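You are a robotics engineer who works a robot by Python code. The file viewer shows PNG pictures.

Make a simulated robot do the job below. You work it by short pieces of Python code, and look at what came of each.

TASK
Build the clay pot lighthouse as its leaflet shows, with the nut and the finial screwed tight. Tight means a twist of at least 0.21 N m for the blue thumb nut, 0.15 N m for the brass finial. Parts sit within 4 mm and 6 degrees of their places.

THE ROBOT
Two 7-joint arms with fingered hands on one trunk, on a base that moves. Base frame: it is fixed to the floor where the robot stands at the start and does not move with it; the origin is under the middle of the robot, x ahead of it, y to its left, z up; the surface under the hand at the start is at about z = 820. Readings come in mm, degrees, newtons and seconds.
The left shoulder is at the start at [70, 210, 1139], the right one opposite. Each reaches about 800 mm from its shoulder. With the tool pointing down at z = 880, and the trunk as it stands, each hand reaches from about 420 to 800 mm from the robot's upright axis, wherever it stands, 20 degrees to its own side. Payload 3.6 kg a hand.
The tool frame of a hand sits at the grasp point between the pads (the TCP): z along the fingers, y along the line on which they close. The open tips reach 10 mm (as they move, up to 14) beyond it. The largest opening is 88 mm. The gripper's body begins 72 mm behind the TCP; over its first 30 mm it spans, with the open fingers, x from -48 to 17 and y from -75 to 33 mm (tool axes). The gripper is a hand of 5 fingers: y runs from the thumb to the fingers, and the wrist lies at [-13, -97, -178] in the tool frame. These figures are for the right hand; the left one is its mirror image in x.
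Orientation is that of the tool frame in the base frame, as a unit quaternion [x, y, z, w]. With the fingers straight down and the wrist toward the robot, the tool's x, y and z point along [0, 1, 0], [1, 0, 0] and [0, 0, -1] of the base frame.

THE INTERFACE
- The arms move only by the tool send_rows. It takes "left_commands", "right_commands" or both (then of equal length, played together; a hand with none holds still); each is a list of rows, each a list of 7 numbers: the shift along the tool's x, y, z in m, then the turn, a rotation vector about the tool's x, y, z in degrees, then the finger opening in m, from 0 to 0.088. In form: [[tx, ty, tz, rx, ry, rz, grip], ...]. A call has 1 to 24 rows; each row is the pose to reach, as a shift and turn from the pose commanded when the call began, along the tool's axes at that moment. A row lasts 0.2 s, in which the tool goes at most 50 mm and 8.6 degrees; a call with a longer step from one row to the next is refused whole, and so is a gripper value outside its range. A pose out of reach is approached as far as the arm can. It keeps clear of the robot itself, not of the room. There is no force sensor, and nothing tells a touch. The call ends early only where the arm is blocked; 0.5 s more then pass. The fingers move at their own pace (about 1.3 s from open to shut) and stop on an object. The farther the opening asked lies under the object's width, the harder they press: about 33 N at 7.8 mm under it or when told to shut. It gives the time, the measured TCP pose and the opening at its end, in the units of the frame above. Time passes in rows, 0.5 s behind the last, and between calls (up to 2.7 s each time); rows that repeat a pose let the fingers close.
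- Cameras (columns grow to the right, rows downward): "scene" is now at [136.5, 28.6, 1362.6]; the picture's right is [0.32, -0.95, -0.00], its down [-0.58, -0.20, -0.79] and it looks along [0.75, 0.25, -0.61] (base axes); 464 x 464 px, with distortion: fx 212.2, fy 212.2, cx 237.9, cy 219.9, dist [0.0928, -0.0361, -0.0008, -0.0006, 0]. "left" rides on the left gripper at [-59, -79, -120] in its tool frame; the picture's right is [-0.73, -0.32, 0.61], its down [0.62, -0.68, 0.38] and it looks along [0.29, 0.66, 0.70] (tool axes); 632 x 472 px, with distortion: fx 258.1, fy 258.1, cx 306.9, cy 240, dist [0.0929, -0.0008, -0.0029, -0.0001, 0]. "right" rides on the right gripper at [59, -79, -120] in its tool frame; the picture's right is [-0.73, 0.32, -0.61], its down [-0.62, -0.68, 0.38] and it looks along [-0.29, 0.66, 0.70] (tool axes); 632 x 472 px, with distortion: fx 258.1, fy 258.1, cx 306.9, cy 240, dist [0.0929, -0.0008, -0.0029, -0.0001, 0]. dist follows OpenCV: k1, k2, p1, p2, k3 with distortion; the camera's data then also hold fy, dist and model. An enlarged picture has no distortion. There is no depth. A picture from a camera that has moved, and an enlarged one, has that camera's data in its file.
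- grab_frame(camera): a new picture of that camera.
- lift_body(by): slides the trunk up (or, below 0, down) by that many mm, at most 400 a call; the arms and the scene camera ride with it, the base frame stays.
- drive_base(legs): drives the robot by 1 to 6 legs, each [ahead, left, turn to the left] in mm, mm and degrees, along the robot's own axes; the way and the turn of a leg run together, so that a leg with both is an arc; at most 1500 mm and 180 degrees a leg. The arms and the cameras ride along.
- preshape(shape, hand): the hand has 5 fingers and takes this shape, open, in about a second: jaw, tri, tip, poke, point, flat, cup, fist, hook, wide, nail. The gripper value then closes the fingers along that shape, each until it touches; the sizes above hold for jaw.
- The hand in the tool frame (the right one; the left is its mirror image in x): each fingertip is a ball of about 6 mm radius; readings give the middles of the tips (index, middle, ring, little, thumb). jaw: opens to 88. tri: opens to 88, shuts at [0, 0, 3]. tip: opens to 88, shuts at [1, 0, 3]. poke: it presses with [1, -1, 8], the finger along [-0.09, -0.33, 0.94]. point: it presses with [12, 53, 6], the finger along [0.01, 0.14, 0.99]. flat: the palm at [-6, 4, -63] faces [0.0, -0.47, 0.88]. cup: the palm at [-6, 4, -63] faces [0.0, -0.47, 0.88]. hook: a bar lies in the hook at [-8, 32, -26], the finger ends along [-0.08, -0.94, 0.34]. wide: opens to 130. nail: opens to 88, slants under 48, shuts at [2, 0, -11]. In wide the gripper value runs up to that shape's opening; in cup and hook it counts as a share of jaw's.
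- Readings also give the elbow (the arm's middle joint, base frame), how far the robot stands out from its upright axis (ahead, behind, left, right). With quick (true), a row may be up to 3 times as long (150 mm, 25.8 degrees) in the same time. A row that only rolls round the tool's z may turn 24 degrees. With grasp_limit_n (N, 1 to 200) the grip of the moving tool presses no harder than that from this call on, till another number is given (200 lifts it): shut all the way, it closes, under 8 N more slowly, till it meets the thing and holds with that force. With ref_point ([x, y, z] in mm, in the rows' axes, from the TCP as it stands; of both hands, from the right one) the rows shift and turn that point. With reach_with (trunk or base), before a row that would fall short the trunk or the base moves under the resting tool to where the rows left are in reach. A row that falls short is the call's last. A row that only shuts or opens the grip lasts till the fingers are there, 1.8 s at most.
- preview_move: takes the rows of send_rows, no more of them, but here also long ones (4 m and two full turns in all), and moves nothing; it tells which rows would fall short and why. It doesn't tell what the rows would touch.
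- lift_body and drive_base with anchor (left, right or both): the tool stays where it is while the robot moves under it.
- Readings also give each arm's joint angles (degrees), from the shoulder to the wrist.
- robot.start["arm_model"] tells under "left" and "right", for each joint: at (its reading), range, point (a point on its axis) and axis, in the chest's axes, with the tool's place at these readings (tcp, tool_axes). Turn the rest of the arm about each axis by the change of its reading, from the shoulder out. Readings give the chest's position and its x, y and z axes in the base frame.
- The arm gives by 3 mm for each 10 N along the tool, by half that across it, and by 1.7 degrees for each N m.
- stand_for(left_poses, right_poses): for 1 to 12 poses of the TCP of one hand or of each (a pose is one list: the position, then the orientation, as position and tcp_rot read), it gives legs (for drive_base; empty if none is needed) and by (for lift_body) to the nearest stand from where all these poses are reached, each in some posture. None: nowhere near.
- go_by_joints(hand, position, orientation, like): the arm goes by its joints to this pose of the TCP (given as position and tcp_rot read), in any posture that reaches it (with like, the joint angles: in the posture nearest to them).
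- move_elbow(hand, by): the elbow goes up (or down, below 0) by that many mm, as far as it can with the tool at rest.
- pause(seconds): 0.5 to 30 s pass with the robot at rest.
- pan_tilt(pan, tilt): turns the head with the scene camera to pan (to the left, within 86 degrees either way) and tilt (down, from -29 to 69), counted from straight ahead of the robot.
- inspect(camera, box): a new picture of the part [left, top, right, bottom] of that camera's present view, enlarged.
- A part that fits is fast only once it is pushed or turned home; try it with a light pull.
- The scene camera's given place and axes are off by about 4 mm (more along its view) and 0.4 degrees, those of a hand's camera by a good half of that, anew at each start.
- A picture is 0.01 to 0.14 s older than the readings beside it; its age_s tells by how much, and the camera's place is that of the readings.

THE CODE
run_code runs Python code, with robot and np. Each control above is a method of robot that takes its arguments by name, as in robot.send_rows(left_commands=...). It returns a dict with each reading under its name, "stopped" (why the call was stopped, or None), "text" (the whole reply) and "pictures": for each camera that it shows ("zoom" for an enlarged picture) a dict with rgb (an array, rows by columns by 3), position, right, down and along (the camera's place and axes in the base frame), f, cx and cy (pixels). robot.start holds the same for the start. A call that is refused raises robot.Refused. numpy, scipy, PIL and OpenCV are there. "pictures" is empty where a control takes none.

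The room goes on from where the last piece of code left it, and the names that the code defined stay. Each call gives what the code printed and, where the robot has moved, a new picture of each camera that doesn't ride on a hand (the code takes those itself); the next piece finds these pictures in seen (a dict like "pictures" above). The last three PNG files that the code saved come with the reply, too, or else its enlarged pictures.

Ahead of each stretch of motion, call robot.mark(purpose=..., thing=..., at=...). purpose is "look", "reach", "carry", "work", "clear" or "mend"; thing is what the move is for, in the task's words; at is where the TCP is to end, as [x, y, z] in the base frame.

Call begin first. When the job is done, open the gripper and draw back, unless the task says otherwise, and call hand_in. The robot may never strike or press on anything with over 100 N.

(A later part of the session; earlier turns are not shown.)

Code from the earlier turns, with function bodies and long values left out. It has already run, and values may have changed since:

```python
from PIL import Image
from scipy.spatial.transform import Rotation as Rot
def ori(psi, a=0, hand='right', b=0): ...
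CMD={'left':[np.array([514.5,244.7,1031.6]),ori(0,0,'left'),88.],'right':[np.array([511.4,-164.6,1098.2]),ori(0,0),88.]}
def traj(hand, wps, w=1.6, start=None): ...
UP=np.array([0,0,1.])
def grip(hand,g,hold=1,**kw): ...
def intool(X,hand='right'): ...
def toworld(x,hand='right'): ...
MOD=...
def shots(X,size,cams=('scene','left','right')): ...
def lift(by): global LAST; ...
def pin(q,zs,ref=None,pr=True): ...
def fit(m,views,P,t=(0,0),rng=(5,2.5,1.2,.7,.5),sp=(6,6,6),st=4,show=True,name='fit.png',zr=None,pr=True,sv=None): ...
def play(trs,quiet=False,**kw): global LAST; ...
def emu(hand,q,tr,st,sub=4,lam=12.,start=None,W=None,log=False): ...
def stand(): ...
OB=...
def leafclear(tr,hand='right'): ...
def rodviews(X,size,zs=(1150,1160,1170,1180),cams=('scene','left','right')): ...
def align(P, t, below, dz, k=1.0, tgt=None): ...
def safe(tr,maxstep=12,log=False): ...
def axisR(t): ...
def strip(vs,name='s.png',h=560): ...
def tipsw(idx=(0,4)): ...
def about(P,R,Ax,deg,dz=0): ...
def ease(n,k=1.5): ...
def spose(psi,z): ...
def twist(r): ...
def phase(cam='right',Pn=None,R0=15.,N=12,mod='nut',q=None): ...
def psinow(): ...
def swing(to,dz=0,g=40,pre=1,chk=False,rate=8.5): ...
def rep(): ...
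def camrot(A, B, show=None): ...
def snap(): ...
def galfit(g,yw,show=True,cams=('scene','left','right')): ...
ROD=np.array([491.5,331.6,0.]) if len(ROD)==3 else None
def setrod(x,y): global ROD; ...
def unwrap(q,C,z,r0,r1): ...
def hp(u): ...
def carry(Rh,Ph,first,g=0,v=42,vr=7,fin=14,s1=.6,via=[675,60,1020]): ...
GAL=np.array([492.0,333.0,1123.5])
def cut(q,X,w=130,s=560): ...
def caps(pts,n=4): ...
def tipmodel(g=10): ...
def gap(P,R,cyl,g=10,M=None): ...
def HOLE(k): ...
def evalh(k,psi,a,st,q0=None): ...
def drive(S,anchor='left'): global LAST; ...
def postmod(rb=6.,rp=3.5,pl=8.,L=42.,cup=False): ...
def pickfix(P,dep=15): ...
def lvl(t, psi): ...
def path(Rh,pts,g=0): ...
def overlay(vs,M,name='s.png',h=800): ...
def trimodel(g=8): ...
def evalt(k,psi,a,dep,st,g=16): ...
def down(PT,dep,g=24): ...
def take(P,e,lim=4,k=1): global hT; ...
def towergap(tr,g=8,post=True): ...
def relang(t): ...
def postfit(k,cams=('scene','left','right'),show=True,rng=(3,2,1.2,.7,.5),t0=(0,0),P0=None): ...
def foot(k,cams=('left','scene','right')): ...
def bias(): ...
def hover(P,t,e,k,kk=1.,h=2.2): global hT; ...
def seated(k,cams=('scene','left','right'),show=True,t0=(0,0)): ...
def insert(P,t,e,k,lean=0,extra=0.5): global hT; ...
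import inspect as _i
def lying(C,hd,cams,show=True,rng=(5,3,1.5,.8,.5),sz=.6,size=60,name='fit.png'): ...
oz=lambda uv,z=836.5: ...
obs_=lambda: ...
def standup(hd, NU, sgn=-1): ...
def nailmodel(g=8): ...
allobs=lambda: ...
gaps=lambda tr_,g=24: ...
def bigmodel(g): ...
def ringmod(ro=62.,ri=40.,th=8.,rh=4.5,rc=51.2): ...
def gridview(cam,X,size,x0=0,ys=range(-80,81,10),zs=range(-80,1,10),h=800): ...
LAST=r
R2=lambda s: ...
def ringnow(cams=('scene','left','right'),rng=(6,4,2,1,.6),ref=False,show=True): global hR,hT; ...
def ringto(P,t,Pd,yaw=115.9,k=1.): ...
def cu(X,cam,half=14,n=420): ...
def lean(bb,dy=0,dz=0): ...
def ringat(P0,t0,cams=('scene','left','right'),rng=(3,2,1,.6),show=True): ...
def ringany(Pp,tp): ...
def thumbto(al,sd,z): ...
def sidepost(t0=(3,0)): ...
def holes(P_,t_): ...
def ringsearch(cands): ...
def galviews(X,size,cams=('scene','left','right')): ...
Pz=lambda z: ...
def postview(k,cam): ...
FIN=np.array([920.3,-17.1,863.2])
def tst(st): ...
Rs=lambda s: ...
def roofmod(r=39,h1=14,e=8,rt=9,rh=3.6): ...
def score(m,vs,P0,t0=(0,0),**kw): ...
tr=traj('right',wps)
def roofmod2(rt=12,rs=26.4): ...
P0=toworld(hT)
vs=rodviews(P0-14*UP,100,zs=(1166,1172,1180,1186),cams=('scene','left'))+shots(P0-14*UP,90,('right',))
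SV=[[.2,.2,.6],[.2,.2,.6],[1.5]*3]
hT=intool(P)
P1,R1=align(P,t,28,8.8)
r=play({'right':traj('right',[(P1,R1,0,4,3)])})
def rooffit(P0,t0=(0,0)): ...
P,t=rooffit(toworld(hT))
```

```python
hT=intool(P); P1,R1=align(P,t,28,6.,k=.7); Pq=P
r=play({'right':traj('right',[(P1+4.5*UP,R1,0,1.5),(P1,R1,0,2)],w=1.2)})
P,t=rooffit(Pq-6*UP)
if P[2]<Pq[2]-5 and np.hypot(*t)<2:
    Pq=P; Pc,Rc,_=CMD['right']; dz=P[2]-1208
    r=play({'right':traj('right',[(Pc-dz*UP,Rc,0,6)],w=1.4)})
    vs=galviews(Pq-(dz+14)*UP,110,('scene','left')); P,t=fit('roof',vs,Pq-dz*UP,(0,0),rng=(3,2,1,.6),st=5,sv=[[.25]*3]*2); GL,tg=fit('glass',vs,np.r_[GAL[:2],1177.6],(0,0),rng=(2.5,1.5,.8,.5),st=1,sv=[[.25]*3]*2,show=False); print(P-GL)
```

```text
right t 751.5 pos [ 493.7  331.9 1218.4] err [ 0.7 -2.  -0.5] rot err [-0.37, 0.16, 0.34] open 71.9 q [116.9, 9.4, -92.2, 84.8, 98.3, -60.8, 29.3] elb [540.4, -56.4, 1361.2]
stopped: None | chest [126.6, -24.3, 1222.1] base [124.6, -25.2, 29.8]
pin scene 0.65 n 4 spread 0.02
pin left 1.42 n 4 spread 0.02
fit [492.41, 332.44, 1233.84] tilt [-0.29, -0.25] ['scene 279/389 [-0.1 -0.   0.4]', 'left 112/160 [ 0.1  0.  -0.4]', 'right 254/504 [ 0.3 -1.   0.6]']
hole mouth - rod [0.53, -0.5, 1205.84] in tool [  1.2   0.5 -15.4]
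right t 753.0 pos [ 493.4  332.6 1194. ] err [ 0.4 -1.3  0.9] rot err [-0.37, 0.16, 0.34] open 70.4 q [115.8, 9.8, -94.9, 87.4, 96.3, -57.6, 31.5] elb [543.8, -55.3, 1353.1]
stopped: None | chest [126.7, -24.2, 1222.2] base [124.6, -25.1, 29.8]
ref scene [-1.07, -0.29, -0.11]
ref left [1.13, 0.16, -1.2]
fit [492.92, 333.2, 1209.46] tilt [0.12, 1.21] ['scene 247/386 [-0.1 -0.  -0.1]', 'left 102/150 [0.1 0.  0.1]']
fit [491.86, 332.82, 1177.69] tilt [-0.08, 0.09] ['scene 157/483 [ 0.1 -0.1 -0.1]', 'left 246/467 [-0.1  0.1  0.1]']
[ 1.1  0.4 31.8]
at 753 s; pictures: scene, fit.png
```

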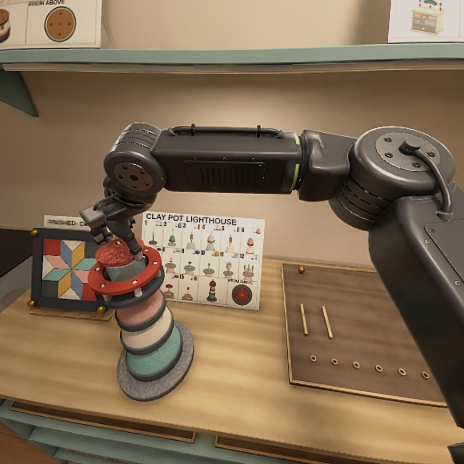

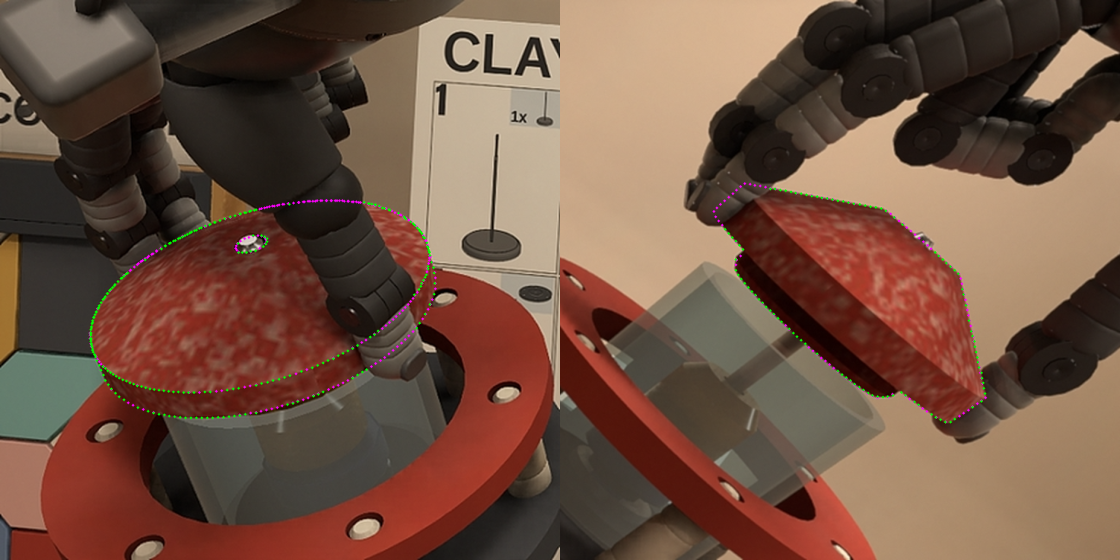

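```python
Pq=P; Pc,Rc,_=CMD['right']; dz=P[2]-1199.6
r=play({'right':traj('right',[(Pc+[-.7,-.3,-3],Rc,0,3),(Pc+[-.7,-.3,-dz],Rc,0,2.5)],w=1.2)})
vs=galviews(Pq-(dz+14)*UP,110,('scene','left')); P,t=fit(dict(pieces=MOD['roof']['pieces'][:1],circ=[(39,-14)]),vs,Pq-dz*UP,(0,0),rng=(3,2,1,.6),st=5,sv=[[.25]*3]*2)
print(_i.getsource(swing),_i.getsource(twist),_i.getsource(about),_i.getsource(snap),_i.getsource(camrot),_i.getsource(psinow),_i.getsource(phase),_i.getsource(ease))
```

```text
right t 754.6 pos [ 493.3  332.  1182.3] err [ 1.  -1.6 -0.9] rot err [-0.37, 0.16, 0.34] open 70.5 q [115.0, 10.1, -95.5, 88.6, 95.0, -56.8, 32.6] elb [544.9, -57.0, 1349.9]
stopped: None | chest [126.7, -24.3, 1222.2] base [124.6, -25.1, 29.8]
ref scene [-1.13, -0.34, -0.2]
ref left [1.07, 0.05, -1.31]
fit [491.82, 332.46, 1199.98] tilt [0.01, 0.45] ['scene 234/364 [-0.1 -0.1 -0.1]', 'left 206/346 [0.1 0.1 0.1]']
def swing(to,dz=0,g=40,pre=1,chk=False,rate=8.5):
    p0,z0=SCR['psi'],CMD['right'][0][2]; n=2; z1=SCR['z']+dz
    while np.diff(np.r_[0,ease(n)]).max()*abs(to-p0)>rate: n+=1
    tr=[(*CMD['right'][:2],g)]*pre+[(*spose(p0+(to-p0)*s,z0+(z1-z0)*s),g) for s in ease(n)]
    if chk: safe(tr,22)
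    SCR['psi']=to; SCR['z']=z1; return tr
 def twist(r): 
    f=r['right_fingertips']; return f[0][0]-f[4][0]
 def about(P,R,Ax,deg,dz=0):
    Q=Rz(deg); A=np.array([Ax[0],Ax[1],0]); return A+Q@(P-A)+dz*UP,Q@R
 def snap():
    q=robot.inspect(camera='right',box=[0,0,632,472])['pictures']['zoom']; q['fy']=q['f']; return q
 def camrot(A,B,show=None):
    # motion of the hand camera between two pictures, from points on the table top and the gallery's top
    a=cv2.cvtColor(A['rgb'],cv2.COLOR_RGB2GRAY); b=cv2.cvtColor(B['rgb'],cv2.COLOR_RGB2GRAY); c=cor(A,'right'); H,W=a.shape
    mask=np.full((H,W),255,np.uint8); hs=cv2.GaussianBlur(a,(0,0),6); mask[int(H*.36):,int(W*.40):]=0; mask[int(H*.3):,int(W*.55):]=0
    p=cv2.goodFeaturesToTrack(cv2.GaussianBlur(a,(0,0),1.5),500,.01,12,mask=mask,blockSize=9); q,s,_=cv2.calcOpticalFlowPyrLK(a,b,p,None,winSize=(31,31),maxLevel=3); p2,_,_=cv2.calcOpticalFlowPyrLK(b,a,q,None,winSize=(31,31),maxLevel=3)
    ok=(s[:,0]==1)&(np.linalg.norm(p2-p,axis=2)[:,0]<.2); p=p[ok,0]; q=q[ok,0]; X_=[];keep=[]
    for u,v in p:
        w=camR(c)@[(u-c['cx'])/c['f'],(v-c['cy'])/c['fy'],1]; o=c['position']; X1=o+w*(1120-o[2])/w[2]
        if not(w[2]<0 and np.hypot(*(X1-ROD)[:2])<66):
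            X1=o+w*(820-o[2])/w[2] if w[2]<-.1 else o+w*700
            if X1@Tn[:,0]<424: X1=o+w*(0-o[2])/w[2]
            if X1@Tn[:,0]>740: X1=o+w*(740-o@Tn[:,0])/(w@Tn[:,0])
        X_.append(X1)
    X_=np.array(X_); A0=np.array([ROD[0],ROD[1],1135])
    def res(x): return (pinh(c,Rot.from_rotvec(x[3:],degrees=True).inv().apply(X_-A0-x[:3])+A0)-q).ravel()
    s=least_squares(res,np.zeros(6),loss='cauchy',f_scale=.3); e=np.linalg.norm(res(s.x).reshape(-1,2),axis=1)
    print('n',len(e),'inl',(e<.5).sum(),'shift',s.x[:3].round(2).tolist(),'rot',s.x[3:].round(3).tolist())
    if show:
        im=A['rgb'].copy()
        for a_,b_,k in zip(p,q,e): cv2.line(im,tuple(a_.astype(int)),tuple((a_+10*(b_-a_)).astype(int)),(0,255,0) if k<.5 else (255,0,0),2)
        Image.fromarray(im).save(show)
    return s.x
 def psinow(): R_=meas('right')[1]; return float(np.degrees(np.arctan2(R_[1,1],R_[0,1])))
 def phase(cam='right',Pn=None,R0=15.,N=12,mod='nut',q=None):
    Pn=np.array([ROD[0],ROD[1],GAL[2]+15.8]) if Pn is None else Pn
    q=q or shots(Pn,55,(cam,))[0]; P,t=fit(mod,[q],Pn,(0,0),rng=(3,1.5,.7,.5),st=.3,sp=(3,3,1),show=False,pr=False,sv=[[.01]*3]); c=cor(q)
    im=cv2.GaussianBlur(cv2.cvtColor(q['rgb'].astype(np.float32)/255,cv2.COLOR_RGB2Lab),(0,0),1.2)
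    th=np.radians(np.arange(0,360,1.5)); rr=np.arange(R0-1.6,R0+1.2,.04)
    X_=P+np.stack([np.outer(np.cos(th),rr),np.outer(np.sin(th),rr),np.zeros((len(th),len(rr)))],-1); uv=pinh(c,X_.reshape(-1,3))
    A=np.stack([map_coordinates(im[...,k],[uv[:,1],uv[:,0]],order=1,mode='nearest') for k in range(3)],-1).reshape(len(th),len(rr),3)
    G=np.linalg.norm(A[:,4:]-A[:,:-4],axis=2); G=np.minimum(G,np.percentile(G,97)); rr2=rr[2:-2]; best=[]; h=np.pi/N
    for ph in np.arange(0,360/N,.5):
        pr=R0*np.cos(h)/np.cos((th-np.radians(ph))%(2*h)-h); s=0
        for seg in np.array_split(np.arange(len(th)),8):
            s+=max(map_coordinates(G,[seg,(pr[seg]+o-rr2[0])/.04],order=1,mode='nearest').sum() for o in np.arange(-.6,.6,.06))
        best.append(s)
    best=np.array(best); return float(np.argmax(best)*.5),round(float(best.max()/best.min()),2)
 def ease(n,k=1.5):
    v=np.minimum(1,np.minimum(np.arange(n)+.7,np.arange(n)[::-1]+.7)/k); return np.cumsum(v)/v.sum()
at 755 s; pictures: scene, fit.png
```

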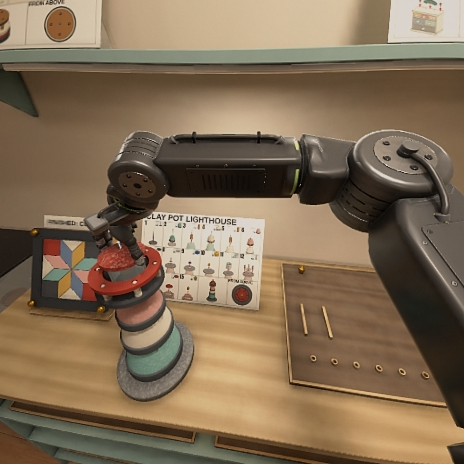

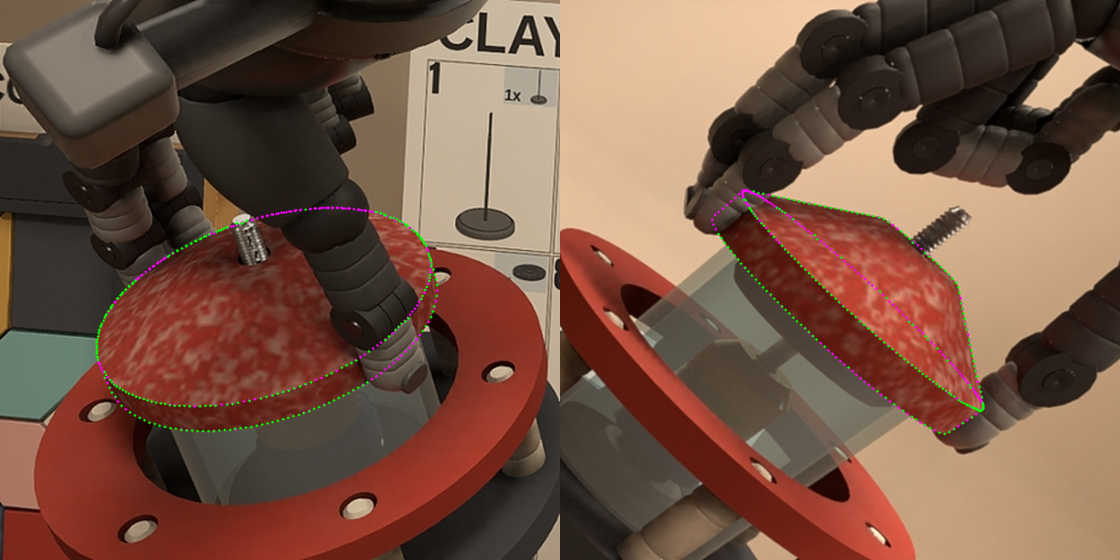

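```python
Ph,Rc,_=CMD['right']; Rp=ori(8,0); Pn=FIN+[0,0,16]
rv=Rot.from_matrix(Rp@Rc.T).as_rotvec(); Rs=lambda s:Rot.from_rotvec(rv*s).as_matrix()@Rc
OB['roofp']=(492,333,39,1177,1192); OB['roofp2']=(492,333,18,1177,1200)
wps=[(Ph+[0,0,20],Rc,88,12),(Ph+[6,-4,52],Rc,88,20),([590,240,1225],Rs(.15),70,38),([700,10,1090],Rs(.55),50,44),(Pn+[-60,-25,70],Rs(.95),40,44),(Pn,Rp,40,28)]
trA=traj('right',wps,start=[Ph,Rc,88]); print(len(trA),[min(round(gap(a,b,c_,M=trimodel(g))) for c_ in (OB['rod'],OB['roofp'],OB['roofp2'])) for a,b,g in trA[:10]],leafclear(trA),[leafclear([x])[0] for x in trA[10:]]); safe(trA,12,log=5)
```

```text
24 [4, 4, 14, 28, 30, 34, 56, 85, 117, 151] (65, 14) [99, 82, 71, 75, 76, 81, 98, 107, 90, 82, 77, 71, 67, 65]
   [115.  10. -95.  88.  95. -57.  32.] err 0 step 0 [ 542.  -58. 1352.]
   [118.  19. -94.  89.  99. -63.  29.] err 0 step 5 [ 553. -108. 1364.]
   [ 118.   48. -103.  111.   86.  -61.   41.] err 0 step 6 [ 567. -256. 1322.]
   [ 110.   66. -113.  110.   68.  -56.   49.] err 0 step 5 [ 546. -338. 1262.]
   [  91.   49. -116.   70.   66.  -42.   59.] err 0 step 8 [ 586. -251. 1214.]
   [  82.   37. -113.   46.   76.  -36.   48.] err 0 step 5 [ 591. -187. 1174.]
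emu step 9.9 err 0.0 end [  82.   37. -113.   46.   76.  -36.   48.]
24 rows; every row is in reach
at 755 s; pictures: scene
```

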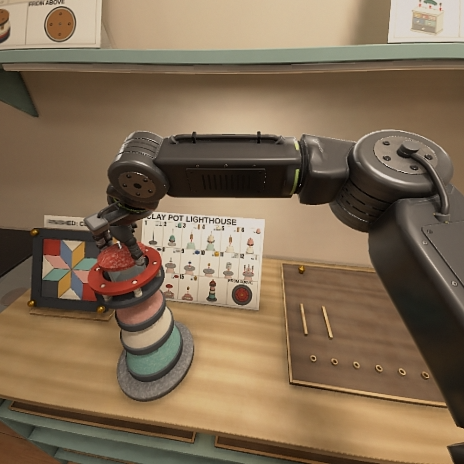

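```python
Pn=FIN+[-6,-1,16]
wps=[(Ph+[0,0,20],Rc,88,12),(Ph+[6,-4,52],Rc,88,20),([590,240,1225],Rs(.15),70,38),([700,10,1090],Rs(.55),45,44),(Pn+[-60,-25,70],Rs(.95),38,44),(Pn,Rp,38,28)]
trA=traj('right',wps,start=[Ph,Rc,88]); print(len(trA))
robot.mark(purpose='clear',thing='red roof',at=(Ph+[6,-4,52]).tolist())
grip('right',88)
robot.mark(purpose='reach',thing='brass finial',at=(FIN-12*UP).tolist())
r=play({'right':trA}); print(r['right_fingertips'])
vs=galviews(np.r_[GAL[:2],1186],110,('scene','left')); P,t=fit(dict(pieces=MOD['roof']['pieces'][:1],circ=[(39,-14)]),vs,np.r_[GAL[:2],1199.8],(0,0),rng=(3,2,1,.6),st=5,sv=[[.25]*3]*2,show=False)
vs=shots(FIN-16*UP,60,('scene','left','right')); strip(vs,'s.png',600)
```

```text
24
opening 88.0 tips [[7.7, 49.2, 1.7], [-7.2, 49.3, 3.5], [-20.8, -6.5, -47.0], [-30.7, -6.7, -52.3], [-0.7, -50.7, 1.3]] pos err [ 0.9 -1.3 -1.2]
right t 762.6 pos [914.1 -19.4 876.9] err [-0.2 -1.3 -2.3] rot err [-0.03, 0.49, 0.44] open 39.1 q [81.7, 38.0, -112.6, 49.2, 73.1, -36.4, 51.3] elb [595.6, -193.9, 1174.1]
stopped: None | chest [128.2, -25.4, 1221.5] base [124.6, -25.1, 29.8]
[[7.4, 25.5, 3.0], [-8.5, 25.7, 3.3], [-21.2, -5.6, -46.2], [-30.7, -6.7, -52.3], [0.0, -26.2, 1.9]]
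ref scene [-1.1, -0.16, -0.09]
ref left [1.02, 0.18, -1.25]
fit [491.73, 332.67, 1199.77] tilt [-0.09, 0.01] ['scene 309/363 [-0.1 -0.1 -0.1]', 'left 235/347 [0.1 0.1 0.1]']
at 763 s; pictures: scene, s.png
```

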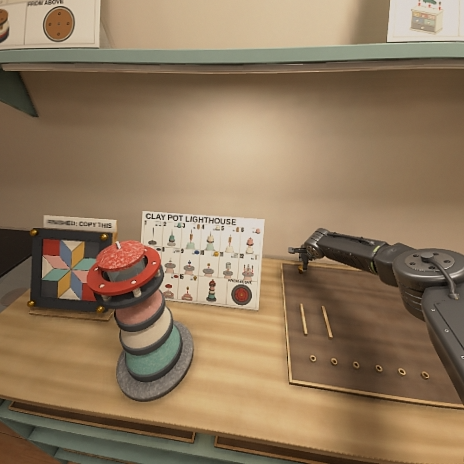

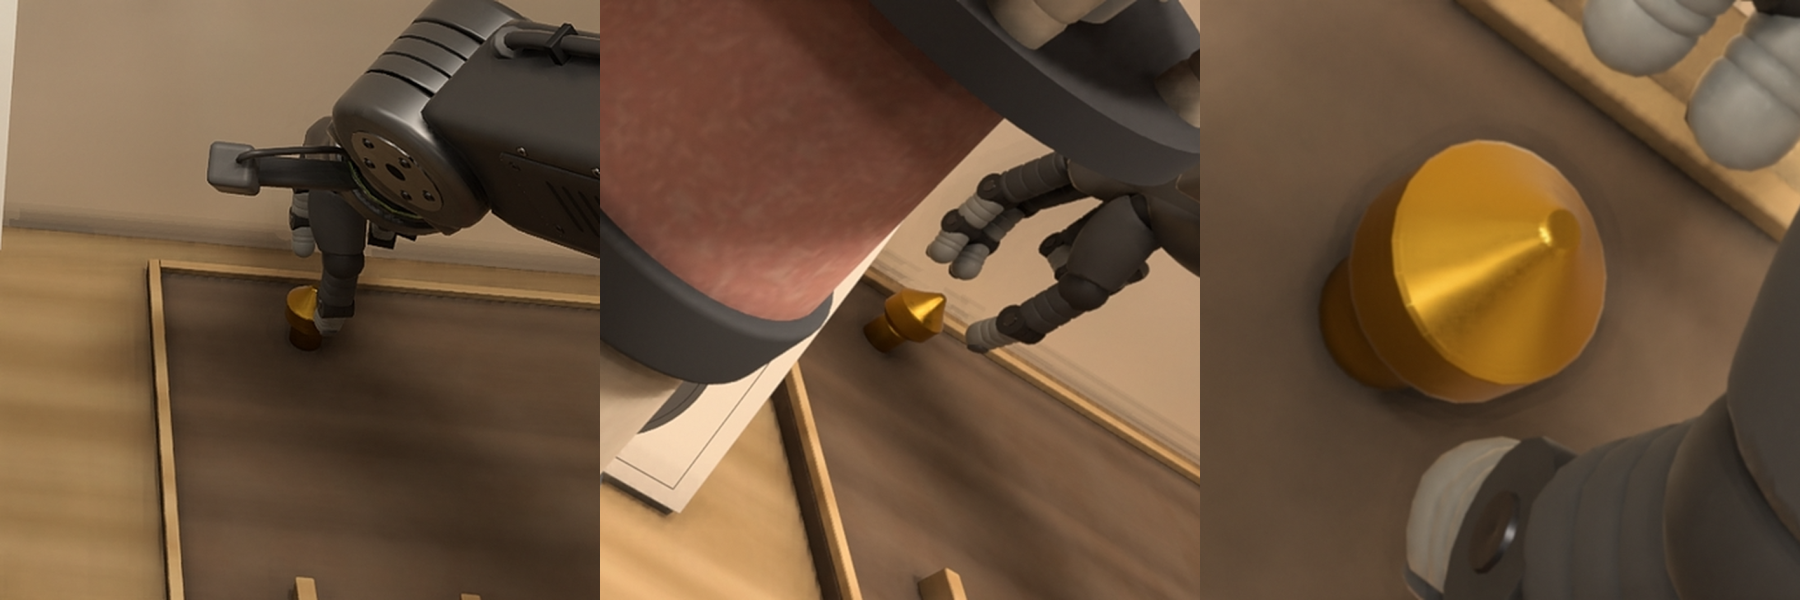

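```python
def finmod(r=12,h1=12,hb=7,rs=8,H=35,rt=2): return dict(pieces=[[(rt,0),(r,-h1),(r,-h1-hb),(6.5,-h1-hb-4)],[(rs,-H+10),(rs,-H)]],circ=[(r,-h1)])
vs=shots(FIN-16*UP,50,('scene','left','right'))
res=[]
for r_ in (11.5,12,12.5,13):
  for h1 in (11,12,13):
    for hb in (6,7,8):
        n,P_,t_,txt=score(finmod(r_,h1,hb),vs[1:],FIN,rng=(3,1.5,.7),st=.2); res.append((n,r_,h1,hb,txt))
for x in sorted(res)[::-1][:5]: print(x)
_,r_,h1,hb,_=max(res); F0,t_=fit(finmod(r_,h1,hb),vs,FIN,(0,0),rng=(3,1.5,.7),st=.2)
Image.fromarray(np.hstack([cu(FIN-17*UP,'left',24,600),cu(FIN-17*UP,'right',24,600)])).save('o.png')
```

```text
(369, 12, 12, 8, "fit [916.34, -15.3, 870.04] tilt [-0.02, 0.01] ['left 27/79 [-0.7  2.3 -4.9]', 'right 342/368 [ 0.1 -0.4  1. ]']\n")
(360, 12, 11, 8, "fit [916.61, -15.44, 868.65] tilt [-0.09, -0.18] ['left 32/79 [-0.6  2.2 -4.8]', 'right 328/369 [ 0.1 -0.4  1. ]']\n")
(354, 12, 12, 7, "fit [916.31, -15.31, 870.06] tilt [0.01, 0.01] ['left 27/80 [-0.7  2.3 -4.9]', 'right 327/368 [ 0.1 -0.4  1. ]']\n")
(352, 12, 13, 8, "fit [916.36, -15.31, 870.99] tilt [-0.0, -0.03] ['left 25/76 [-0.7  2.3 -4.8]', 'right 327/366 [ 0.1 -0.4  1. ]']\n")
(352, 12, 11, 7, "fit [916.63, -15.44, 868.63] tilt [-0.07, -0.19] ['left 35/79 [-0.5  2.2 -4.8]', 'right 317/369 [ 0.1 -0.4  1. ]']\n")
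fit [916.2, -15.6, 869.86] tilt [-0.01, 0.01] ['scene 28/68 [-0.8 -1.4 -0.8]', 'left 31/79 [-0.4  2.5 -4.8]', 'right 341/368 [ 0.2 -0.1  1.1]']
at 763 s; pictures: fit.png, o.png
```

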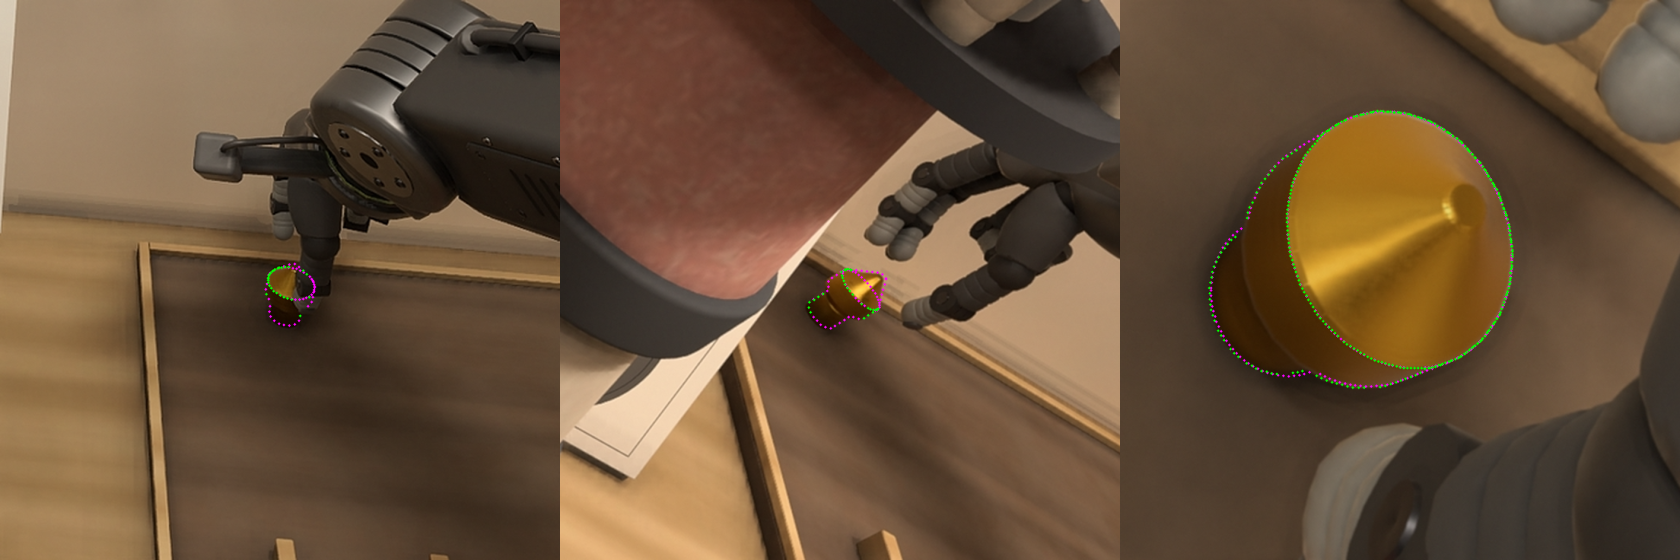

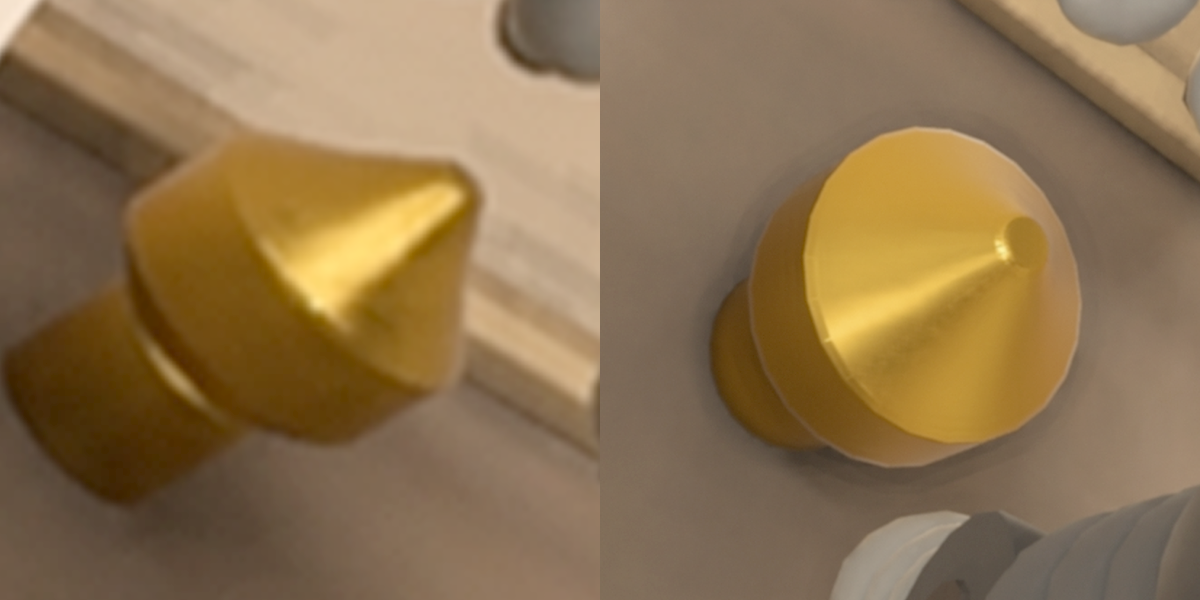

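```python
def finmod(r=12.5,h1=12,hb=8,rs=8,H=36,rt=2,r2=None): return dict(pieces=[[(rt,0),(r,-h1),(r2 or r,-h1-hb),(6.5,-h1-hb-4)],[(rs,-H+10),(rs,-H)]],circ=[(r,-h1),(rt,0)])
res=[]
for r_ in (12.5,13):
  for h1 in (11,12,13):
    for hb in (8,9):
      for rs,H in ((8,35),(8,36),(8,37),(8.5,36),(7.5,37)):
        n,P_,t_,txt=score(finmod(r_,h1,hb,rs,H),vs[1:],FIN+[0,0,1],rng=(3,1.2,.5),st=.2,sv=[[1.5]*3,[.4]*3]); res.append((n,r_,h1,hb,rs,H,round(P_[2]-H,1),txt))
for x in sorted(res)[::-1][:8]: print(x)
```

```text
(386, 12.5, 12, 9, 8, 37, np.float64(827.9), "fit [920.29, -17.34, 864.91] tilt [-0.03, -0.05] ['left 32/95 [ 0.1  1.2 -1.7]', 'right 354/407 [-0.  -0.1  0.1]']\n")
(386, 12.5, 11, 9, 8, 36, np.float64(827.9), "fit [920.3, -17.36, 863.91] tilt [-0.0, -0.02] ['left 29/94 [ 0.2  1.1 -1.9]', 'right 357/406 [-0.  -0.1  0.1]']\n")
(385, 12.5, 11, 8, 8, 36, np.float64(828.0), "fit [920.23, -17.33, 864.0] tilt [0.01, -0.02] ['left 31/94 [ 0.1  1.1 -1.9]', 'right 354/407 [-0.  -0.1  0.1]']\n")
(374, 12.5, 11, 9, 7.5, 37, np.float64(827.0), "fit [920.23, -17.36, 864.0] tilt [0.03, -0.02] ['left 18/94 [-0.   0.8 -1.6]', 'right 356/407 [ 0.  -0.1  0.1]']\n")
(373, 12.5, 11, 9, 8, 35, np.float64(829.0), "fit [920.22, -17.31, 864.04] tilt [0.01, 0.03] ['left 24/90 [ 0.2  1.2 -1.9]', 'right 349/405 [-0.  -0.1  0.1]']\n")
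(367, 12.5, 11, 8, 7.5, 37, np.float64(827.1), "fit [920.17, -17.34, 864.09] tilt [0.02, -0.01] ['left 18/95 [-0.2  0.7 -1.6]', 'right 349/408 [ 0.  -0.1  0.1]']\n")
(365, 12.5, 11, 9, 8, 37, np.float64(826.8), "fit [920.39, -17.39, 863.78] tilt [-0.07, -0.08] ['left 33/94 [ 0.3  1.1 -1.8]', 'right 332/407 [-0.  -0.1  0.1]']\n")
(364, 12.5, 11, 8, 8, 35, np.float64(829.2), "fit [920.12, -17.27, 864.16] tilt [0.04, 0.07] ['left 28/93 [ 0.1  1.2 -2.1]', 'right 336/406 [-0.  -0.1  0.1]']\n")
at 763 s; pictures: none, as the robot has not moved
```

```python
MOD['fin']=finmod(12.5,11.5,8.7,8,36.3); F0,t_=fit('fin',vs[1:],FIN+[0,0,1],(0,0),rng=(3,1.2,.5),st=.2,sv=[[1.5]*3,[.4]*3],show=False)
MF=np.array([0,.5,2.7]); Pc,Rc,_=CMD['right']; d=Rc@(intool(F0-15.8*UP)-MF); print(d); P2=Pc+d
r=play({'right':traj('right',[(Pc+d*[1,1,.35],Rc,37,8),(P2,Rc,36,6)])}); print(r['right_fingertips'],tipsw())
vs=shots(F0-16*UP,50,('left','right')); F1,t_=fit('fin',vs,F0,(0,0),rng=(3,1.2,.5),st=.2,sv=[[1.5]*3,[.4]*3]); e=intool(F1-15.8*UP)-MF; print(e)
```

```text
fit [920.2, -17.31, 864.5] tilt [-0.01, -0.02] ['left 26/94 [ 0.1  1.3 -1.9]', 'right 365/407 [-0.  -0.1  0.1]']
[  5.9   2.  -25.4]
right t 764.2 pos [919.7 -16.1 850.2] err [-0.5  0.  -3.6] rot err [-0.03, 0.48, 0.51] open 36.5 q [77.0, 33.7, -110.4, 40.1, 76.4, -33.7, 45.9] elb [591.4, -173.3, 1151.1]
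stopped: None | chest [128.2, -25.3, 1221.5] base [124.6, -25.2, 29.8]
[[7.3, 24.2, 3.5], [-8.1, 24.6, 2.4], [-21.2, -5.6, -46.2], [-30.0, -6.4, -51.5], [-0.4, -24.2, 2.4]] [array([942.5,  -5.3, 846.5]), array([895.8, -20.1, 848. ])]
fit [920.31, -16.84, 863.97] tilt [-0.03, 0.03] ['left 22/94 [-0.2  0.7 -1.4]', 'right 326/420 [ 0.  -0.1  0.1]']
[-0.8  0.  -0.7]
at 764 s; pictures: scene, fit.png
```

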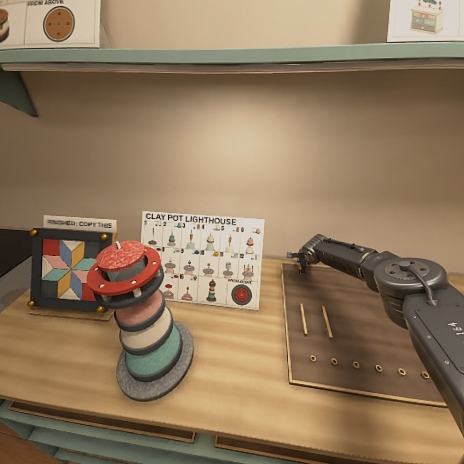

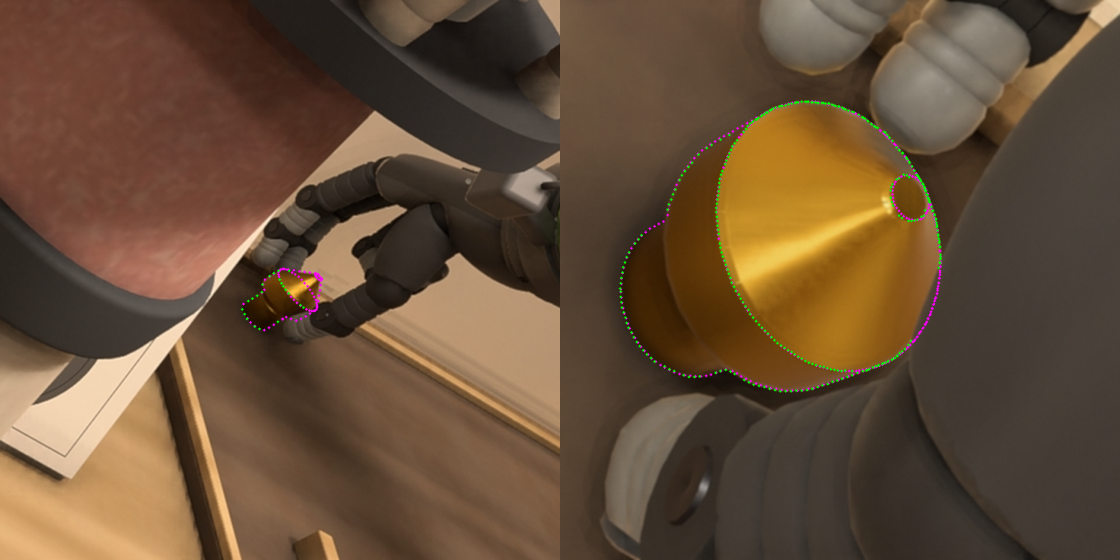

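```python
Pc,Rc,_=CMD['right']; P3=Pc+Rc@np.array([-.5,0,-.5])
r=play({'right':[(P3,Rc,36),(P3,Rc,0)]},grasp_limit_n=8); print(r['right_fingertips'],tipsw())
robot.mark(purpose='carry',thing='brass finial',at=np.r_[ROD[:2],1232].tolist())
r=play({'right':[(P3+np.array([-.35,-.07,1])*z,Rc,0) for z in (2,7,14,23,30)]}); print(r['right_fingertips'])
P0=F1+[-10.5,-2,30]; vs=shots(P0-16*UP,50,('scene','left','right')); P,t=fit('fin',vs,P0,(0,0),rng=(4,2,1.2,.5),st=5); hT=intool(P); print(hT,relang(t))
```

```text
right t 766.1 pos [918.9 -17.2 851.5] err [-1.3 -0.6 -2.8] rot err [-0.03, 0.48, 0.51] open 18.9 q [77.2, 34.0, -110.4, 40.5, 76.2, -33.8, 46.1] elb [593.0, -176.5, 1148.1]
stopped: None | chest [128.1, -25.4, 1221.5] base [124.6, -25.2, 29.8]
[[8.4, 14.7, 4.3], [-7.2, 15.7, 3.2], [-21.0, -6.3, -48.8], [-30.7, -7.2, -53.8], [-0.1, -16.6, 2.0]] [array([932.2,  -6.7, 847.1]), array([902.5, -19.8, 849.6])]
right t 767.7 pos [909.5 -18.9 880.3] err [-0.2 -0.2 -4. ] rot err [-0.03, 0.48, 0.51] open 19.9 q [83.7, 39.2, -114.9, 52.7, 72.0, -36.7, 54.3] elb [596.1, -201.2, 1180.3]
stopped: None | chest [128.4, -25.4, 1221.3] base [124.6, -25.2, 29.8]
[[6.8, 14.4, 3.0], [-7.3, 15.2, 2.7], [-20.7, -3.7, -54.7], [-30.1, -4.3, -58.6], [-0.5, -15.6, 1.7]]
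fit [910.7, -19.51, 892.31] tilt [-0.57, -0.17] ['scene 29/85 [ 0.3 -0.8  0.5]', 'left 18/97 [ 0.2  0.6 -0.9]', 'right 260/417 [-0.1  0.1  0. ]']
[ -0.8   1.  -12. ] (0.6, -0.6)
at 768 s; pictures: scene, fit.png
```

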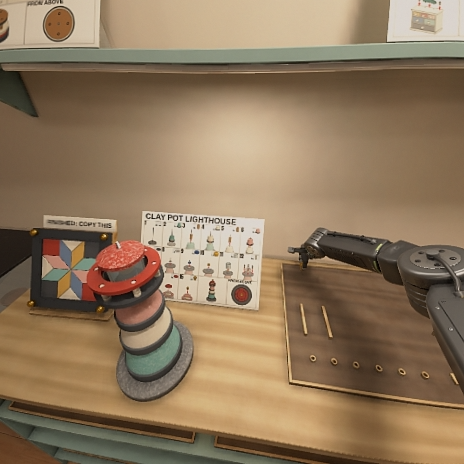

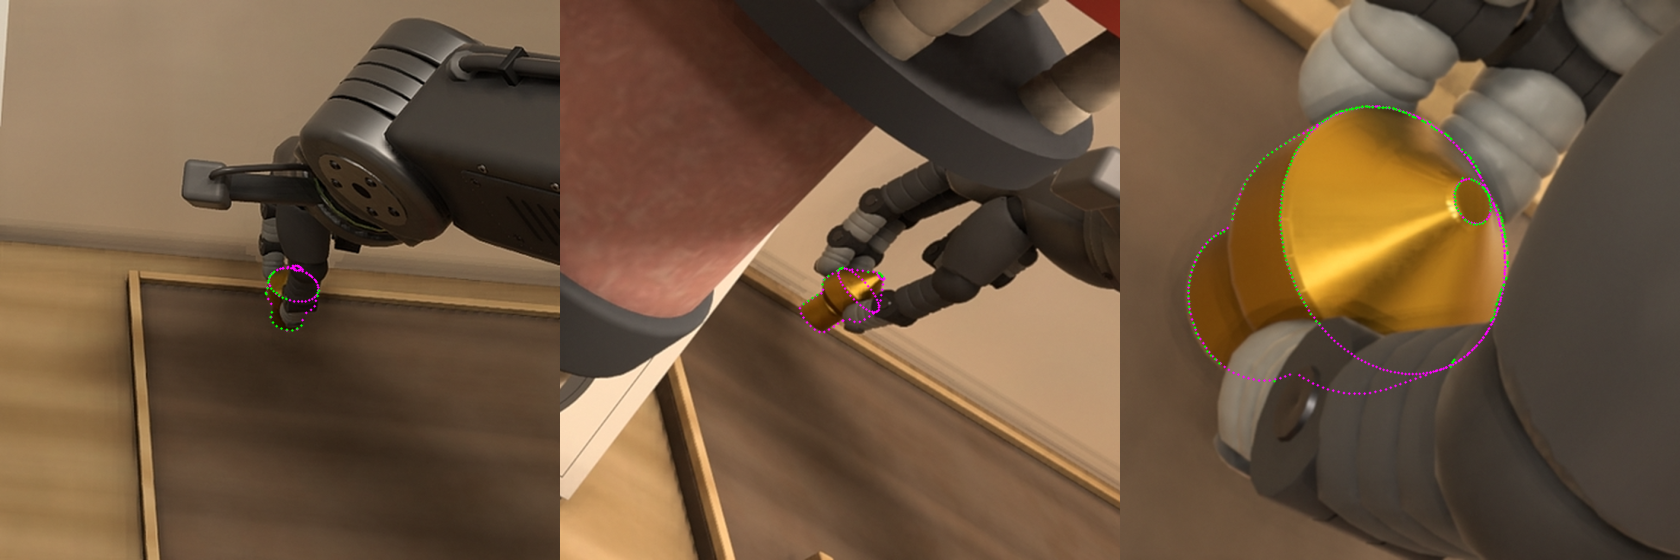

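```python
Pc,Rc,_=CMD['right']; FH=36.3
for psi in (120,130):
    Rh=lvl(t,psi); Ph=np.r_[ROD[:2],1210+FH+9]-Rh@hT
    wps=path(Rh,[(Pc+[-60,-12,50],.05,28),([715,20,1100],.45,38),([590,235,1240],.9,38),(Ph+[20,-24,3],1,26),(Ph,1,14)])
    tr=traj('right',wps); print(psi,len(tr),leafclear([(a,b,22) for a,b,_ in tr]))
    sw=[(*about(Ph-9*UP,Rh,ROD,-10*k),0) for k in range(0,15)]
    o=emu('right',LAST['right_joint angles'],tr+sw,stand()); print(max(x[2] for x in o[:len(tr)]))
    for k,x in list(enumerate(o[len(tr):]))[::2]: print('  ',psi-10*k,x[0].round(),round(x[1],1),round(x[2],1),x[3].round())
```

```text
120 25 (65, 34)
9.669682419160516
   120 [112.   4. -88.  65. 127. -70. -29.] 0.0 1.4 [ 532.  -29. 1339.]
   100 [118.   8. -95.  75. 121. -59.  -3.] 0.0 13.1 [ 529.  -51. 1367.]
   80 [ 127.    7. -104.   81.  114.  -54.   24.] 0.0 13.6 [ 509.  -58. 1402.]
   60 [ 135.    2. -111.   84.  111.  -54.   49.] 0.0 12.2 [ 475.  -51. 1432.]
   40 [ 141.   -4. -116.   81.  112.  -60.   69.] 0.0 9.5 [ 438.  -32. 1449.]
   20 [ 143.  -12. -119.   75.  116.  -69.   85.] 0.0 7.1 [ 406.   -5. 1450.]
   0 [ 144.  -21. -125.   64.  125.  -80.   95.] 0.0 5.9 [ 374.   26. 1439.]
   -20 [ 149.  -23. -132.   67.  135.  -80.  109.] 18.9 7.5 [ 356.   25. 1446.]
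130 26 (65, 34)
9.628864338704304
   130 [111.   1. -87.  58. 131. -76. -42.] 0.0 1.6 [ 525.  -14. 1333.]
   110 [116.   7. -93.  70. 126. -63. -17.] 0.0 12.4 [ 531.  -43. 1356.]
   90 [ 124.    8. -101.   79.  120.  -54.    9.] 0.0 13.5 [ 517.  -57. 1390.]
   70 [ 133.    4. -110.   83.  115.  -51.   36.] 0.0 13.1 [ 486.  -57. 1425.]
   50 [ 140.   -2. -116.   83.  114.  -54.   59.] 0.0 10.8 [ 448.  -42. 1449.]
   30 [ 145.   -9. -121.   79.  117.  -62.   76.] 0.0 8.1 [ 411.  -19. 1457.]
   10 [ 146.  -17. -124.   70.  123.  -73.   90.] 0.0 6.2 [ 382.   10. 1449.]
   -10 [ 147.  -21. -128.   67.  129.  -80.  103.] 11.0 7.8 [ 366.   22. 1445.]
at 768 s; pictures: none, as the robot has not moved
```

```python
st=stand()
for dz in (70,120):
    psi=122; st2=(*st[:3],st[3]+dz); P0=Pc+dz*UP
    Rh=lvl(t,psi); Ph=np.r_[ROD[:2],1210+FH+9]-Rh@hT
    wps=path(Rh,[(P0+[-60,-12,40],.05,28),([715,20,1130],.45,38),([590,235,1243],.9,38),(Ph+[20,-24,3],1,26),(Ph,1,14)])
    tr=traj('right',wps,start=[P0,Rc,0]); print(dz,len(tr),leafclear([(a,b,22) for a,b,_ in tr]))
    sw=[(*about(Ph-9*UP,Rh,ROD,-10*k),0) for k in range(0,15)]
    o=emu('right',LAST['right_joint angles'],tr+sw,st2,start=[P0,Rc,0]); print(max(x[2] for x in o[:len(tr)]))
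    for k,x in list(enumerate(o[len(tr):]))[::2]: print('  ',psi-10*k,x[0].round(),round(x[1],1),round(x[2],1),x[3].round())
```

```text
70 25 (66, 35)
9.903747972834879
   122 [106.   7. -91.  72. 124. -63. -31.] 0.0 1.0 [ 548.  -34. 1376.]
   102 [113.   9. -99.  82. 116. -51.  -3.] 0.0 14.2 [ 545.  -53. 1409.]
   82 [ 123.    8. -109.   88.  108.  -45.   27.] 0.0 15.5 [ 522.  -55. 1451.]
   62 [ 131.    2. -116.   91.  103.  -45.   56.] 0.0 13.7 [ 487.  -43. 1486.]
   42 [ 137.   -5. -120.   89.  104.  -51.   78.] 0.0 9.9 [ 450.  -21. 1504.]
   22 [ 139.  -13. -123.   83.  110.  -61.   93.] 0.0 7.0 [ 418.    5. 1505.]
   2 [ 139.  -20. -125.   74.  117.  -73.  104.] 0.0 6.1 [ 394.   32. 1493.]
   -18 [ 138.  -23. -127.   69.  123.  -81.  117.] 10.5 7.0 [ 387.   43. 1485.]
120 25 (69, 35)
9.903747972834879
   122 [102.   8. -94.  75. 121. -58. -31.] 0.0 0.9 [ 556.  -36. 1403.]
   102 [ 110.   10. -103.   85.  112.  -45.   -2.] 0.0 15.4 [ 552.  -51. 1440.]
   82 [ 120.    7. -114.   91.  102.  -38.   32.] 0.0 17.3 [ 528.  -47. 1486.]
   62 [ 128.    0. -120.   94.   95.  -40.   64.] 0.0 14.7 [ 492.  -30. 1521.]
   42 [ 133.   -7. -123.   92.   96.  -48.   86.] 0.0 9.7 [ 458.   -7. 1536.]
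   22 [ 135.  -14. -124.   86.  103.  -59.  100.] 0.0 6.6 [ 430.   18. 1536.]
   2 [ 134.  -20. -126.   77.  111.  -70.  111.] 0.0 6.1 [ 408.   43. 1523.]
   -18 [ 131.  -23. -126.   70.  116.  -81.  123.] 7.5 6.7 [ 406.   56. 1508.]
at 768 s; pictures: none, as the robot has not moved
```

```python
Rh=lvl(t,115); Ph=np.r_[ROD[:2],1210+FH+9]-Rh@hT
rv=Rot.from_matrix(Rh@Rc.T).as_rotvec(); Rs=lambda s:Rot.from_rotvec(rv*s).as_matrix()@Rc
Pm=np.array([720,-40,1010.]); trA=traj('right',[(Pc+[-60,-12,40],Rs(.03),0,28),(Pm,Rs(.25),0,36)]); oA=emu('right',LAST['right_joint angles'],trA,stand()); print(len(trA),oA[-1][0].round())
for S2 in [(100,70,30,1342),(105,110,30,1342)]:
    Pm2=Pm+[S2[0]-st[0],S2[1]-st[1],S2[3]-st[3]]; print(Pm2,leafclear([(Pm2-k*UP,Rs(.25),22) for k in (0,60,120)]))
    tr=traj('right',[([600,240,1240],Rs(.8),0,34),(Ph+[20,-24,3],Rh,0,26),(Ph,Rh,0,14)],start=[Pm2,Rs(.25),0])
    sw=[(*about(Ph-9*UP,Rh,ROD,-10*k),0) for k in range(0,15)]
    o=emu('right',oA[-1][0],tr+sw,S2,start=[Pm2,Rs(.25),0]); print(len(tr),max(x[2] for x in o[:len(tr)]))
    for k,x in list(enumerate(o[len(tr):]))[::2]: print('  ',115-10*k,x[0].round(),round(x[1],1),round(x[2],1),x[3].round())
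```

```text
9 [ 108.   74. -117.  117.   63.  -51.   48.]
[ 695.4   55.2 1130.7] (45, 212)
16 8.295689439623386
   115 [105.  27. -97.  98. 116. -53. -21.] 0.0 1.0 [ 561.  -41. 1414.]
   95 [ 114.   28. -106.  106.  103.  -44.   11.] 0.0 16.7 [ 551.  -50. 1450.]
   75 [ 122.   25. -113.  111.   88.  -43.   46.] 0.0 17.6 [ 534.  -42. 1486.]
   55 [ 126.   19. -115.  113.   80.  -51.   76.] 0.0 13.4 [ 517.  -21. 1508.]
   35 [ 128.   13. -116.  112.   81.  -62.   97.] 0.0 9.7 [ 498.    7. 1522.]
   15 [ 130.    6. -116.  107.   87.  -72.  113.] 0.0 7.5 [ 479.   38. 1529.]
   -5 [ 130.   -1. -118.   99.   97.  -80.  125.] 0.0 6.0 [ 457.   69. 1531.]
   -25 [ 136.  -11. -127.   90.  116.  -81.  133.] 0.0 9.7 [ 410.  101. 1545.]
[ 700.4   95.2 1130.7] (18, 199)
16 8.211867956303468
   115 [108.  35. -99. 106. 117. -52. -19.] 0.0 1.0 [ 567.  -40. 1420.]
   95 [ 116.   35. -107.  114.  102.  -43.   13.] 0.0 17.0 [ 556.  -48. 1453.]
   75 [ 123.   32. -113.  120.   86.  -44.   48.] 0.0 17.6 [ 542.  -40. 1485.]
   55 [ 127.   26. -114.  122.   78.  -53.   78.] 0.0 13.5 [ 529.  -19. 1505.]
   35 [ 129.   20. -115.  121.   78.  -65.   99.] 0.0 10.1 [ 514.   12. 1521.]
   15 [ 130.   13. -115.  117.   85.  -75.  116.] 0.0 7.9 [ 497.   46. 1530.]
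   -5 [ 133.    5. -118.  110.   96.  -80.  129.] 0.0 6.8 [ 471.   78. 1543.]
   -25 [ 138.   -5. -125.  101.  113.  -80.  138.] 0.0 8.6 [ 429.  110. 1559.]
at 768 s; pictures: none, as the robot has not moved
```

```python
safe(trA,12); r=play({'right':trA})
drive((97,73,30)); lift(round(1335-stand()[3]))
P0=toworld(hT); vs=shots(P0-16*UP,50,('scene','left','right')); P,t=fit('fin',vs,P0,(0,0),rng=(4,2,1.2,.5),st=5,show=False); hT=intool(P); print(hT,relang(t))
Rh=lvl(t,115); Ph=np.r_[ROD[:2],1210+FH+10]-Rh@hT
wps=path(Rh,[([600,240,1240],.72,34),(Ph+[20,-24,3],1,26),(Ph,1,14)])
tr=traj('right',wps); print(len(tr),leafclear([(a,b,22) for a,b,_ in tr])); safe(tr,12)
r=play({'right':tr}); print(r['right_fingertips'])
strip(shots(np.r_[ROD[:2],1222],55,('scene','left','right')),'s.png',560)
```

```text
emu step 9.6 err 0.0 end [ 108.   74. -117.  117.   63.  -51.   48.]
9 rows; every row is in reach
right t 770.1 pos [ 719.4  -41.9 1007. ] err [-0.6 -1.9 -3. ] rot err [-0.21, 0.45, 0.07] open 20.0 q [104.5, 74.2, -113.7, 116.6, 62.5, -52.0, 48.3] elb [530.3, -370.4, 1242.4]
stopped: None | chest [128.1, -26.0, 1224.2] base [124.6, -25.1, 29.8]
None (99.8, 66.8, 30.1, 1219.1) [176.0, 494.1, 1109.5] [692.3, 56.9, 1007.5] [106.9, 133.2, -102.3, 131.8, 133.0, -59.3, 24.9]
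dz [('left', array([  0.2,   1. , 114.7])), ('right', array([  1.4,  -1.1, 117.1]))]
right t 774.9 pos [ 693.7   55.8 1124.6] err [ 1.1 -2.  -0.4] rot err [-0.26, 0.6, -0.23] open 20.0 q [109.8, 73.7, -118.2, 116.5, 64.4, -51.8, 48.0] elb [505.0, -272.7, 1355.4]
stopped: None | chest [101.4, 70.0, 1332.4] base [99.8, 66.7, 30.1]
fit [695.57, 55.98, 1135.62] tilt [-0.26, 0.34] ['scene 41/113 [-0.4 -0.9 -0.6]', 'left 29/132 [ 0.  -0.6  0.5]', 'right 240/419 [0.1 0.5 0.1]']
[ -0.9   1.5 -11. ] (0.3, -0.3)
17 (73, 216)
emu step 7.4 err 0.0 end [108.  28. -96.  97. 118. -55. -21.]
17 rows; every row is in reach
right t 779.2 pos [ 492.9  332.5 1245.3] err [1.1 1.4 0. ] rot err [-0.51, 0.51, -0.29] open 19.6 q [107.3, 28.2, -96.7, 97.4, 118.1, -54.4, -20.4] elb [563.5, -43.3, 1419.3]
stopped: None | chest [99.5, 72.6, 1336.4] base [99.9, 66.7, 30.1]
[[7.8, 14.6, 2.6], [-7.2, 14.8, 3.3], [-20.7, -3.7, -54.7], [-30.1, -4.3, -58.6], [0.6, -15.9, 2.1]]
at 779 s; pictures: scene, s.png
```

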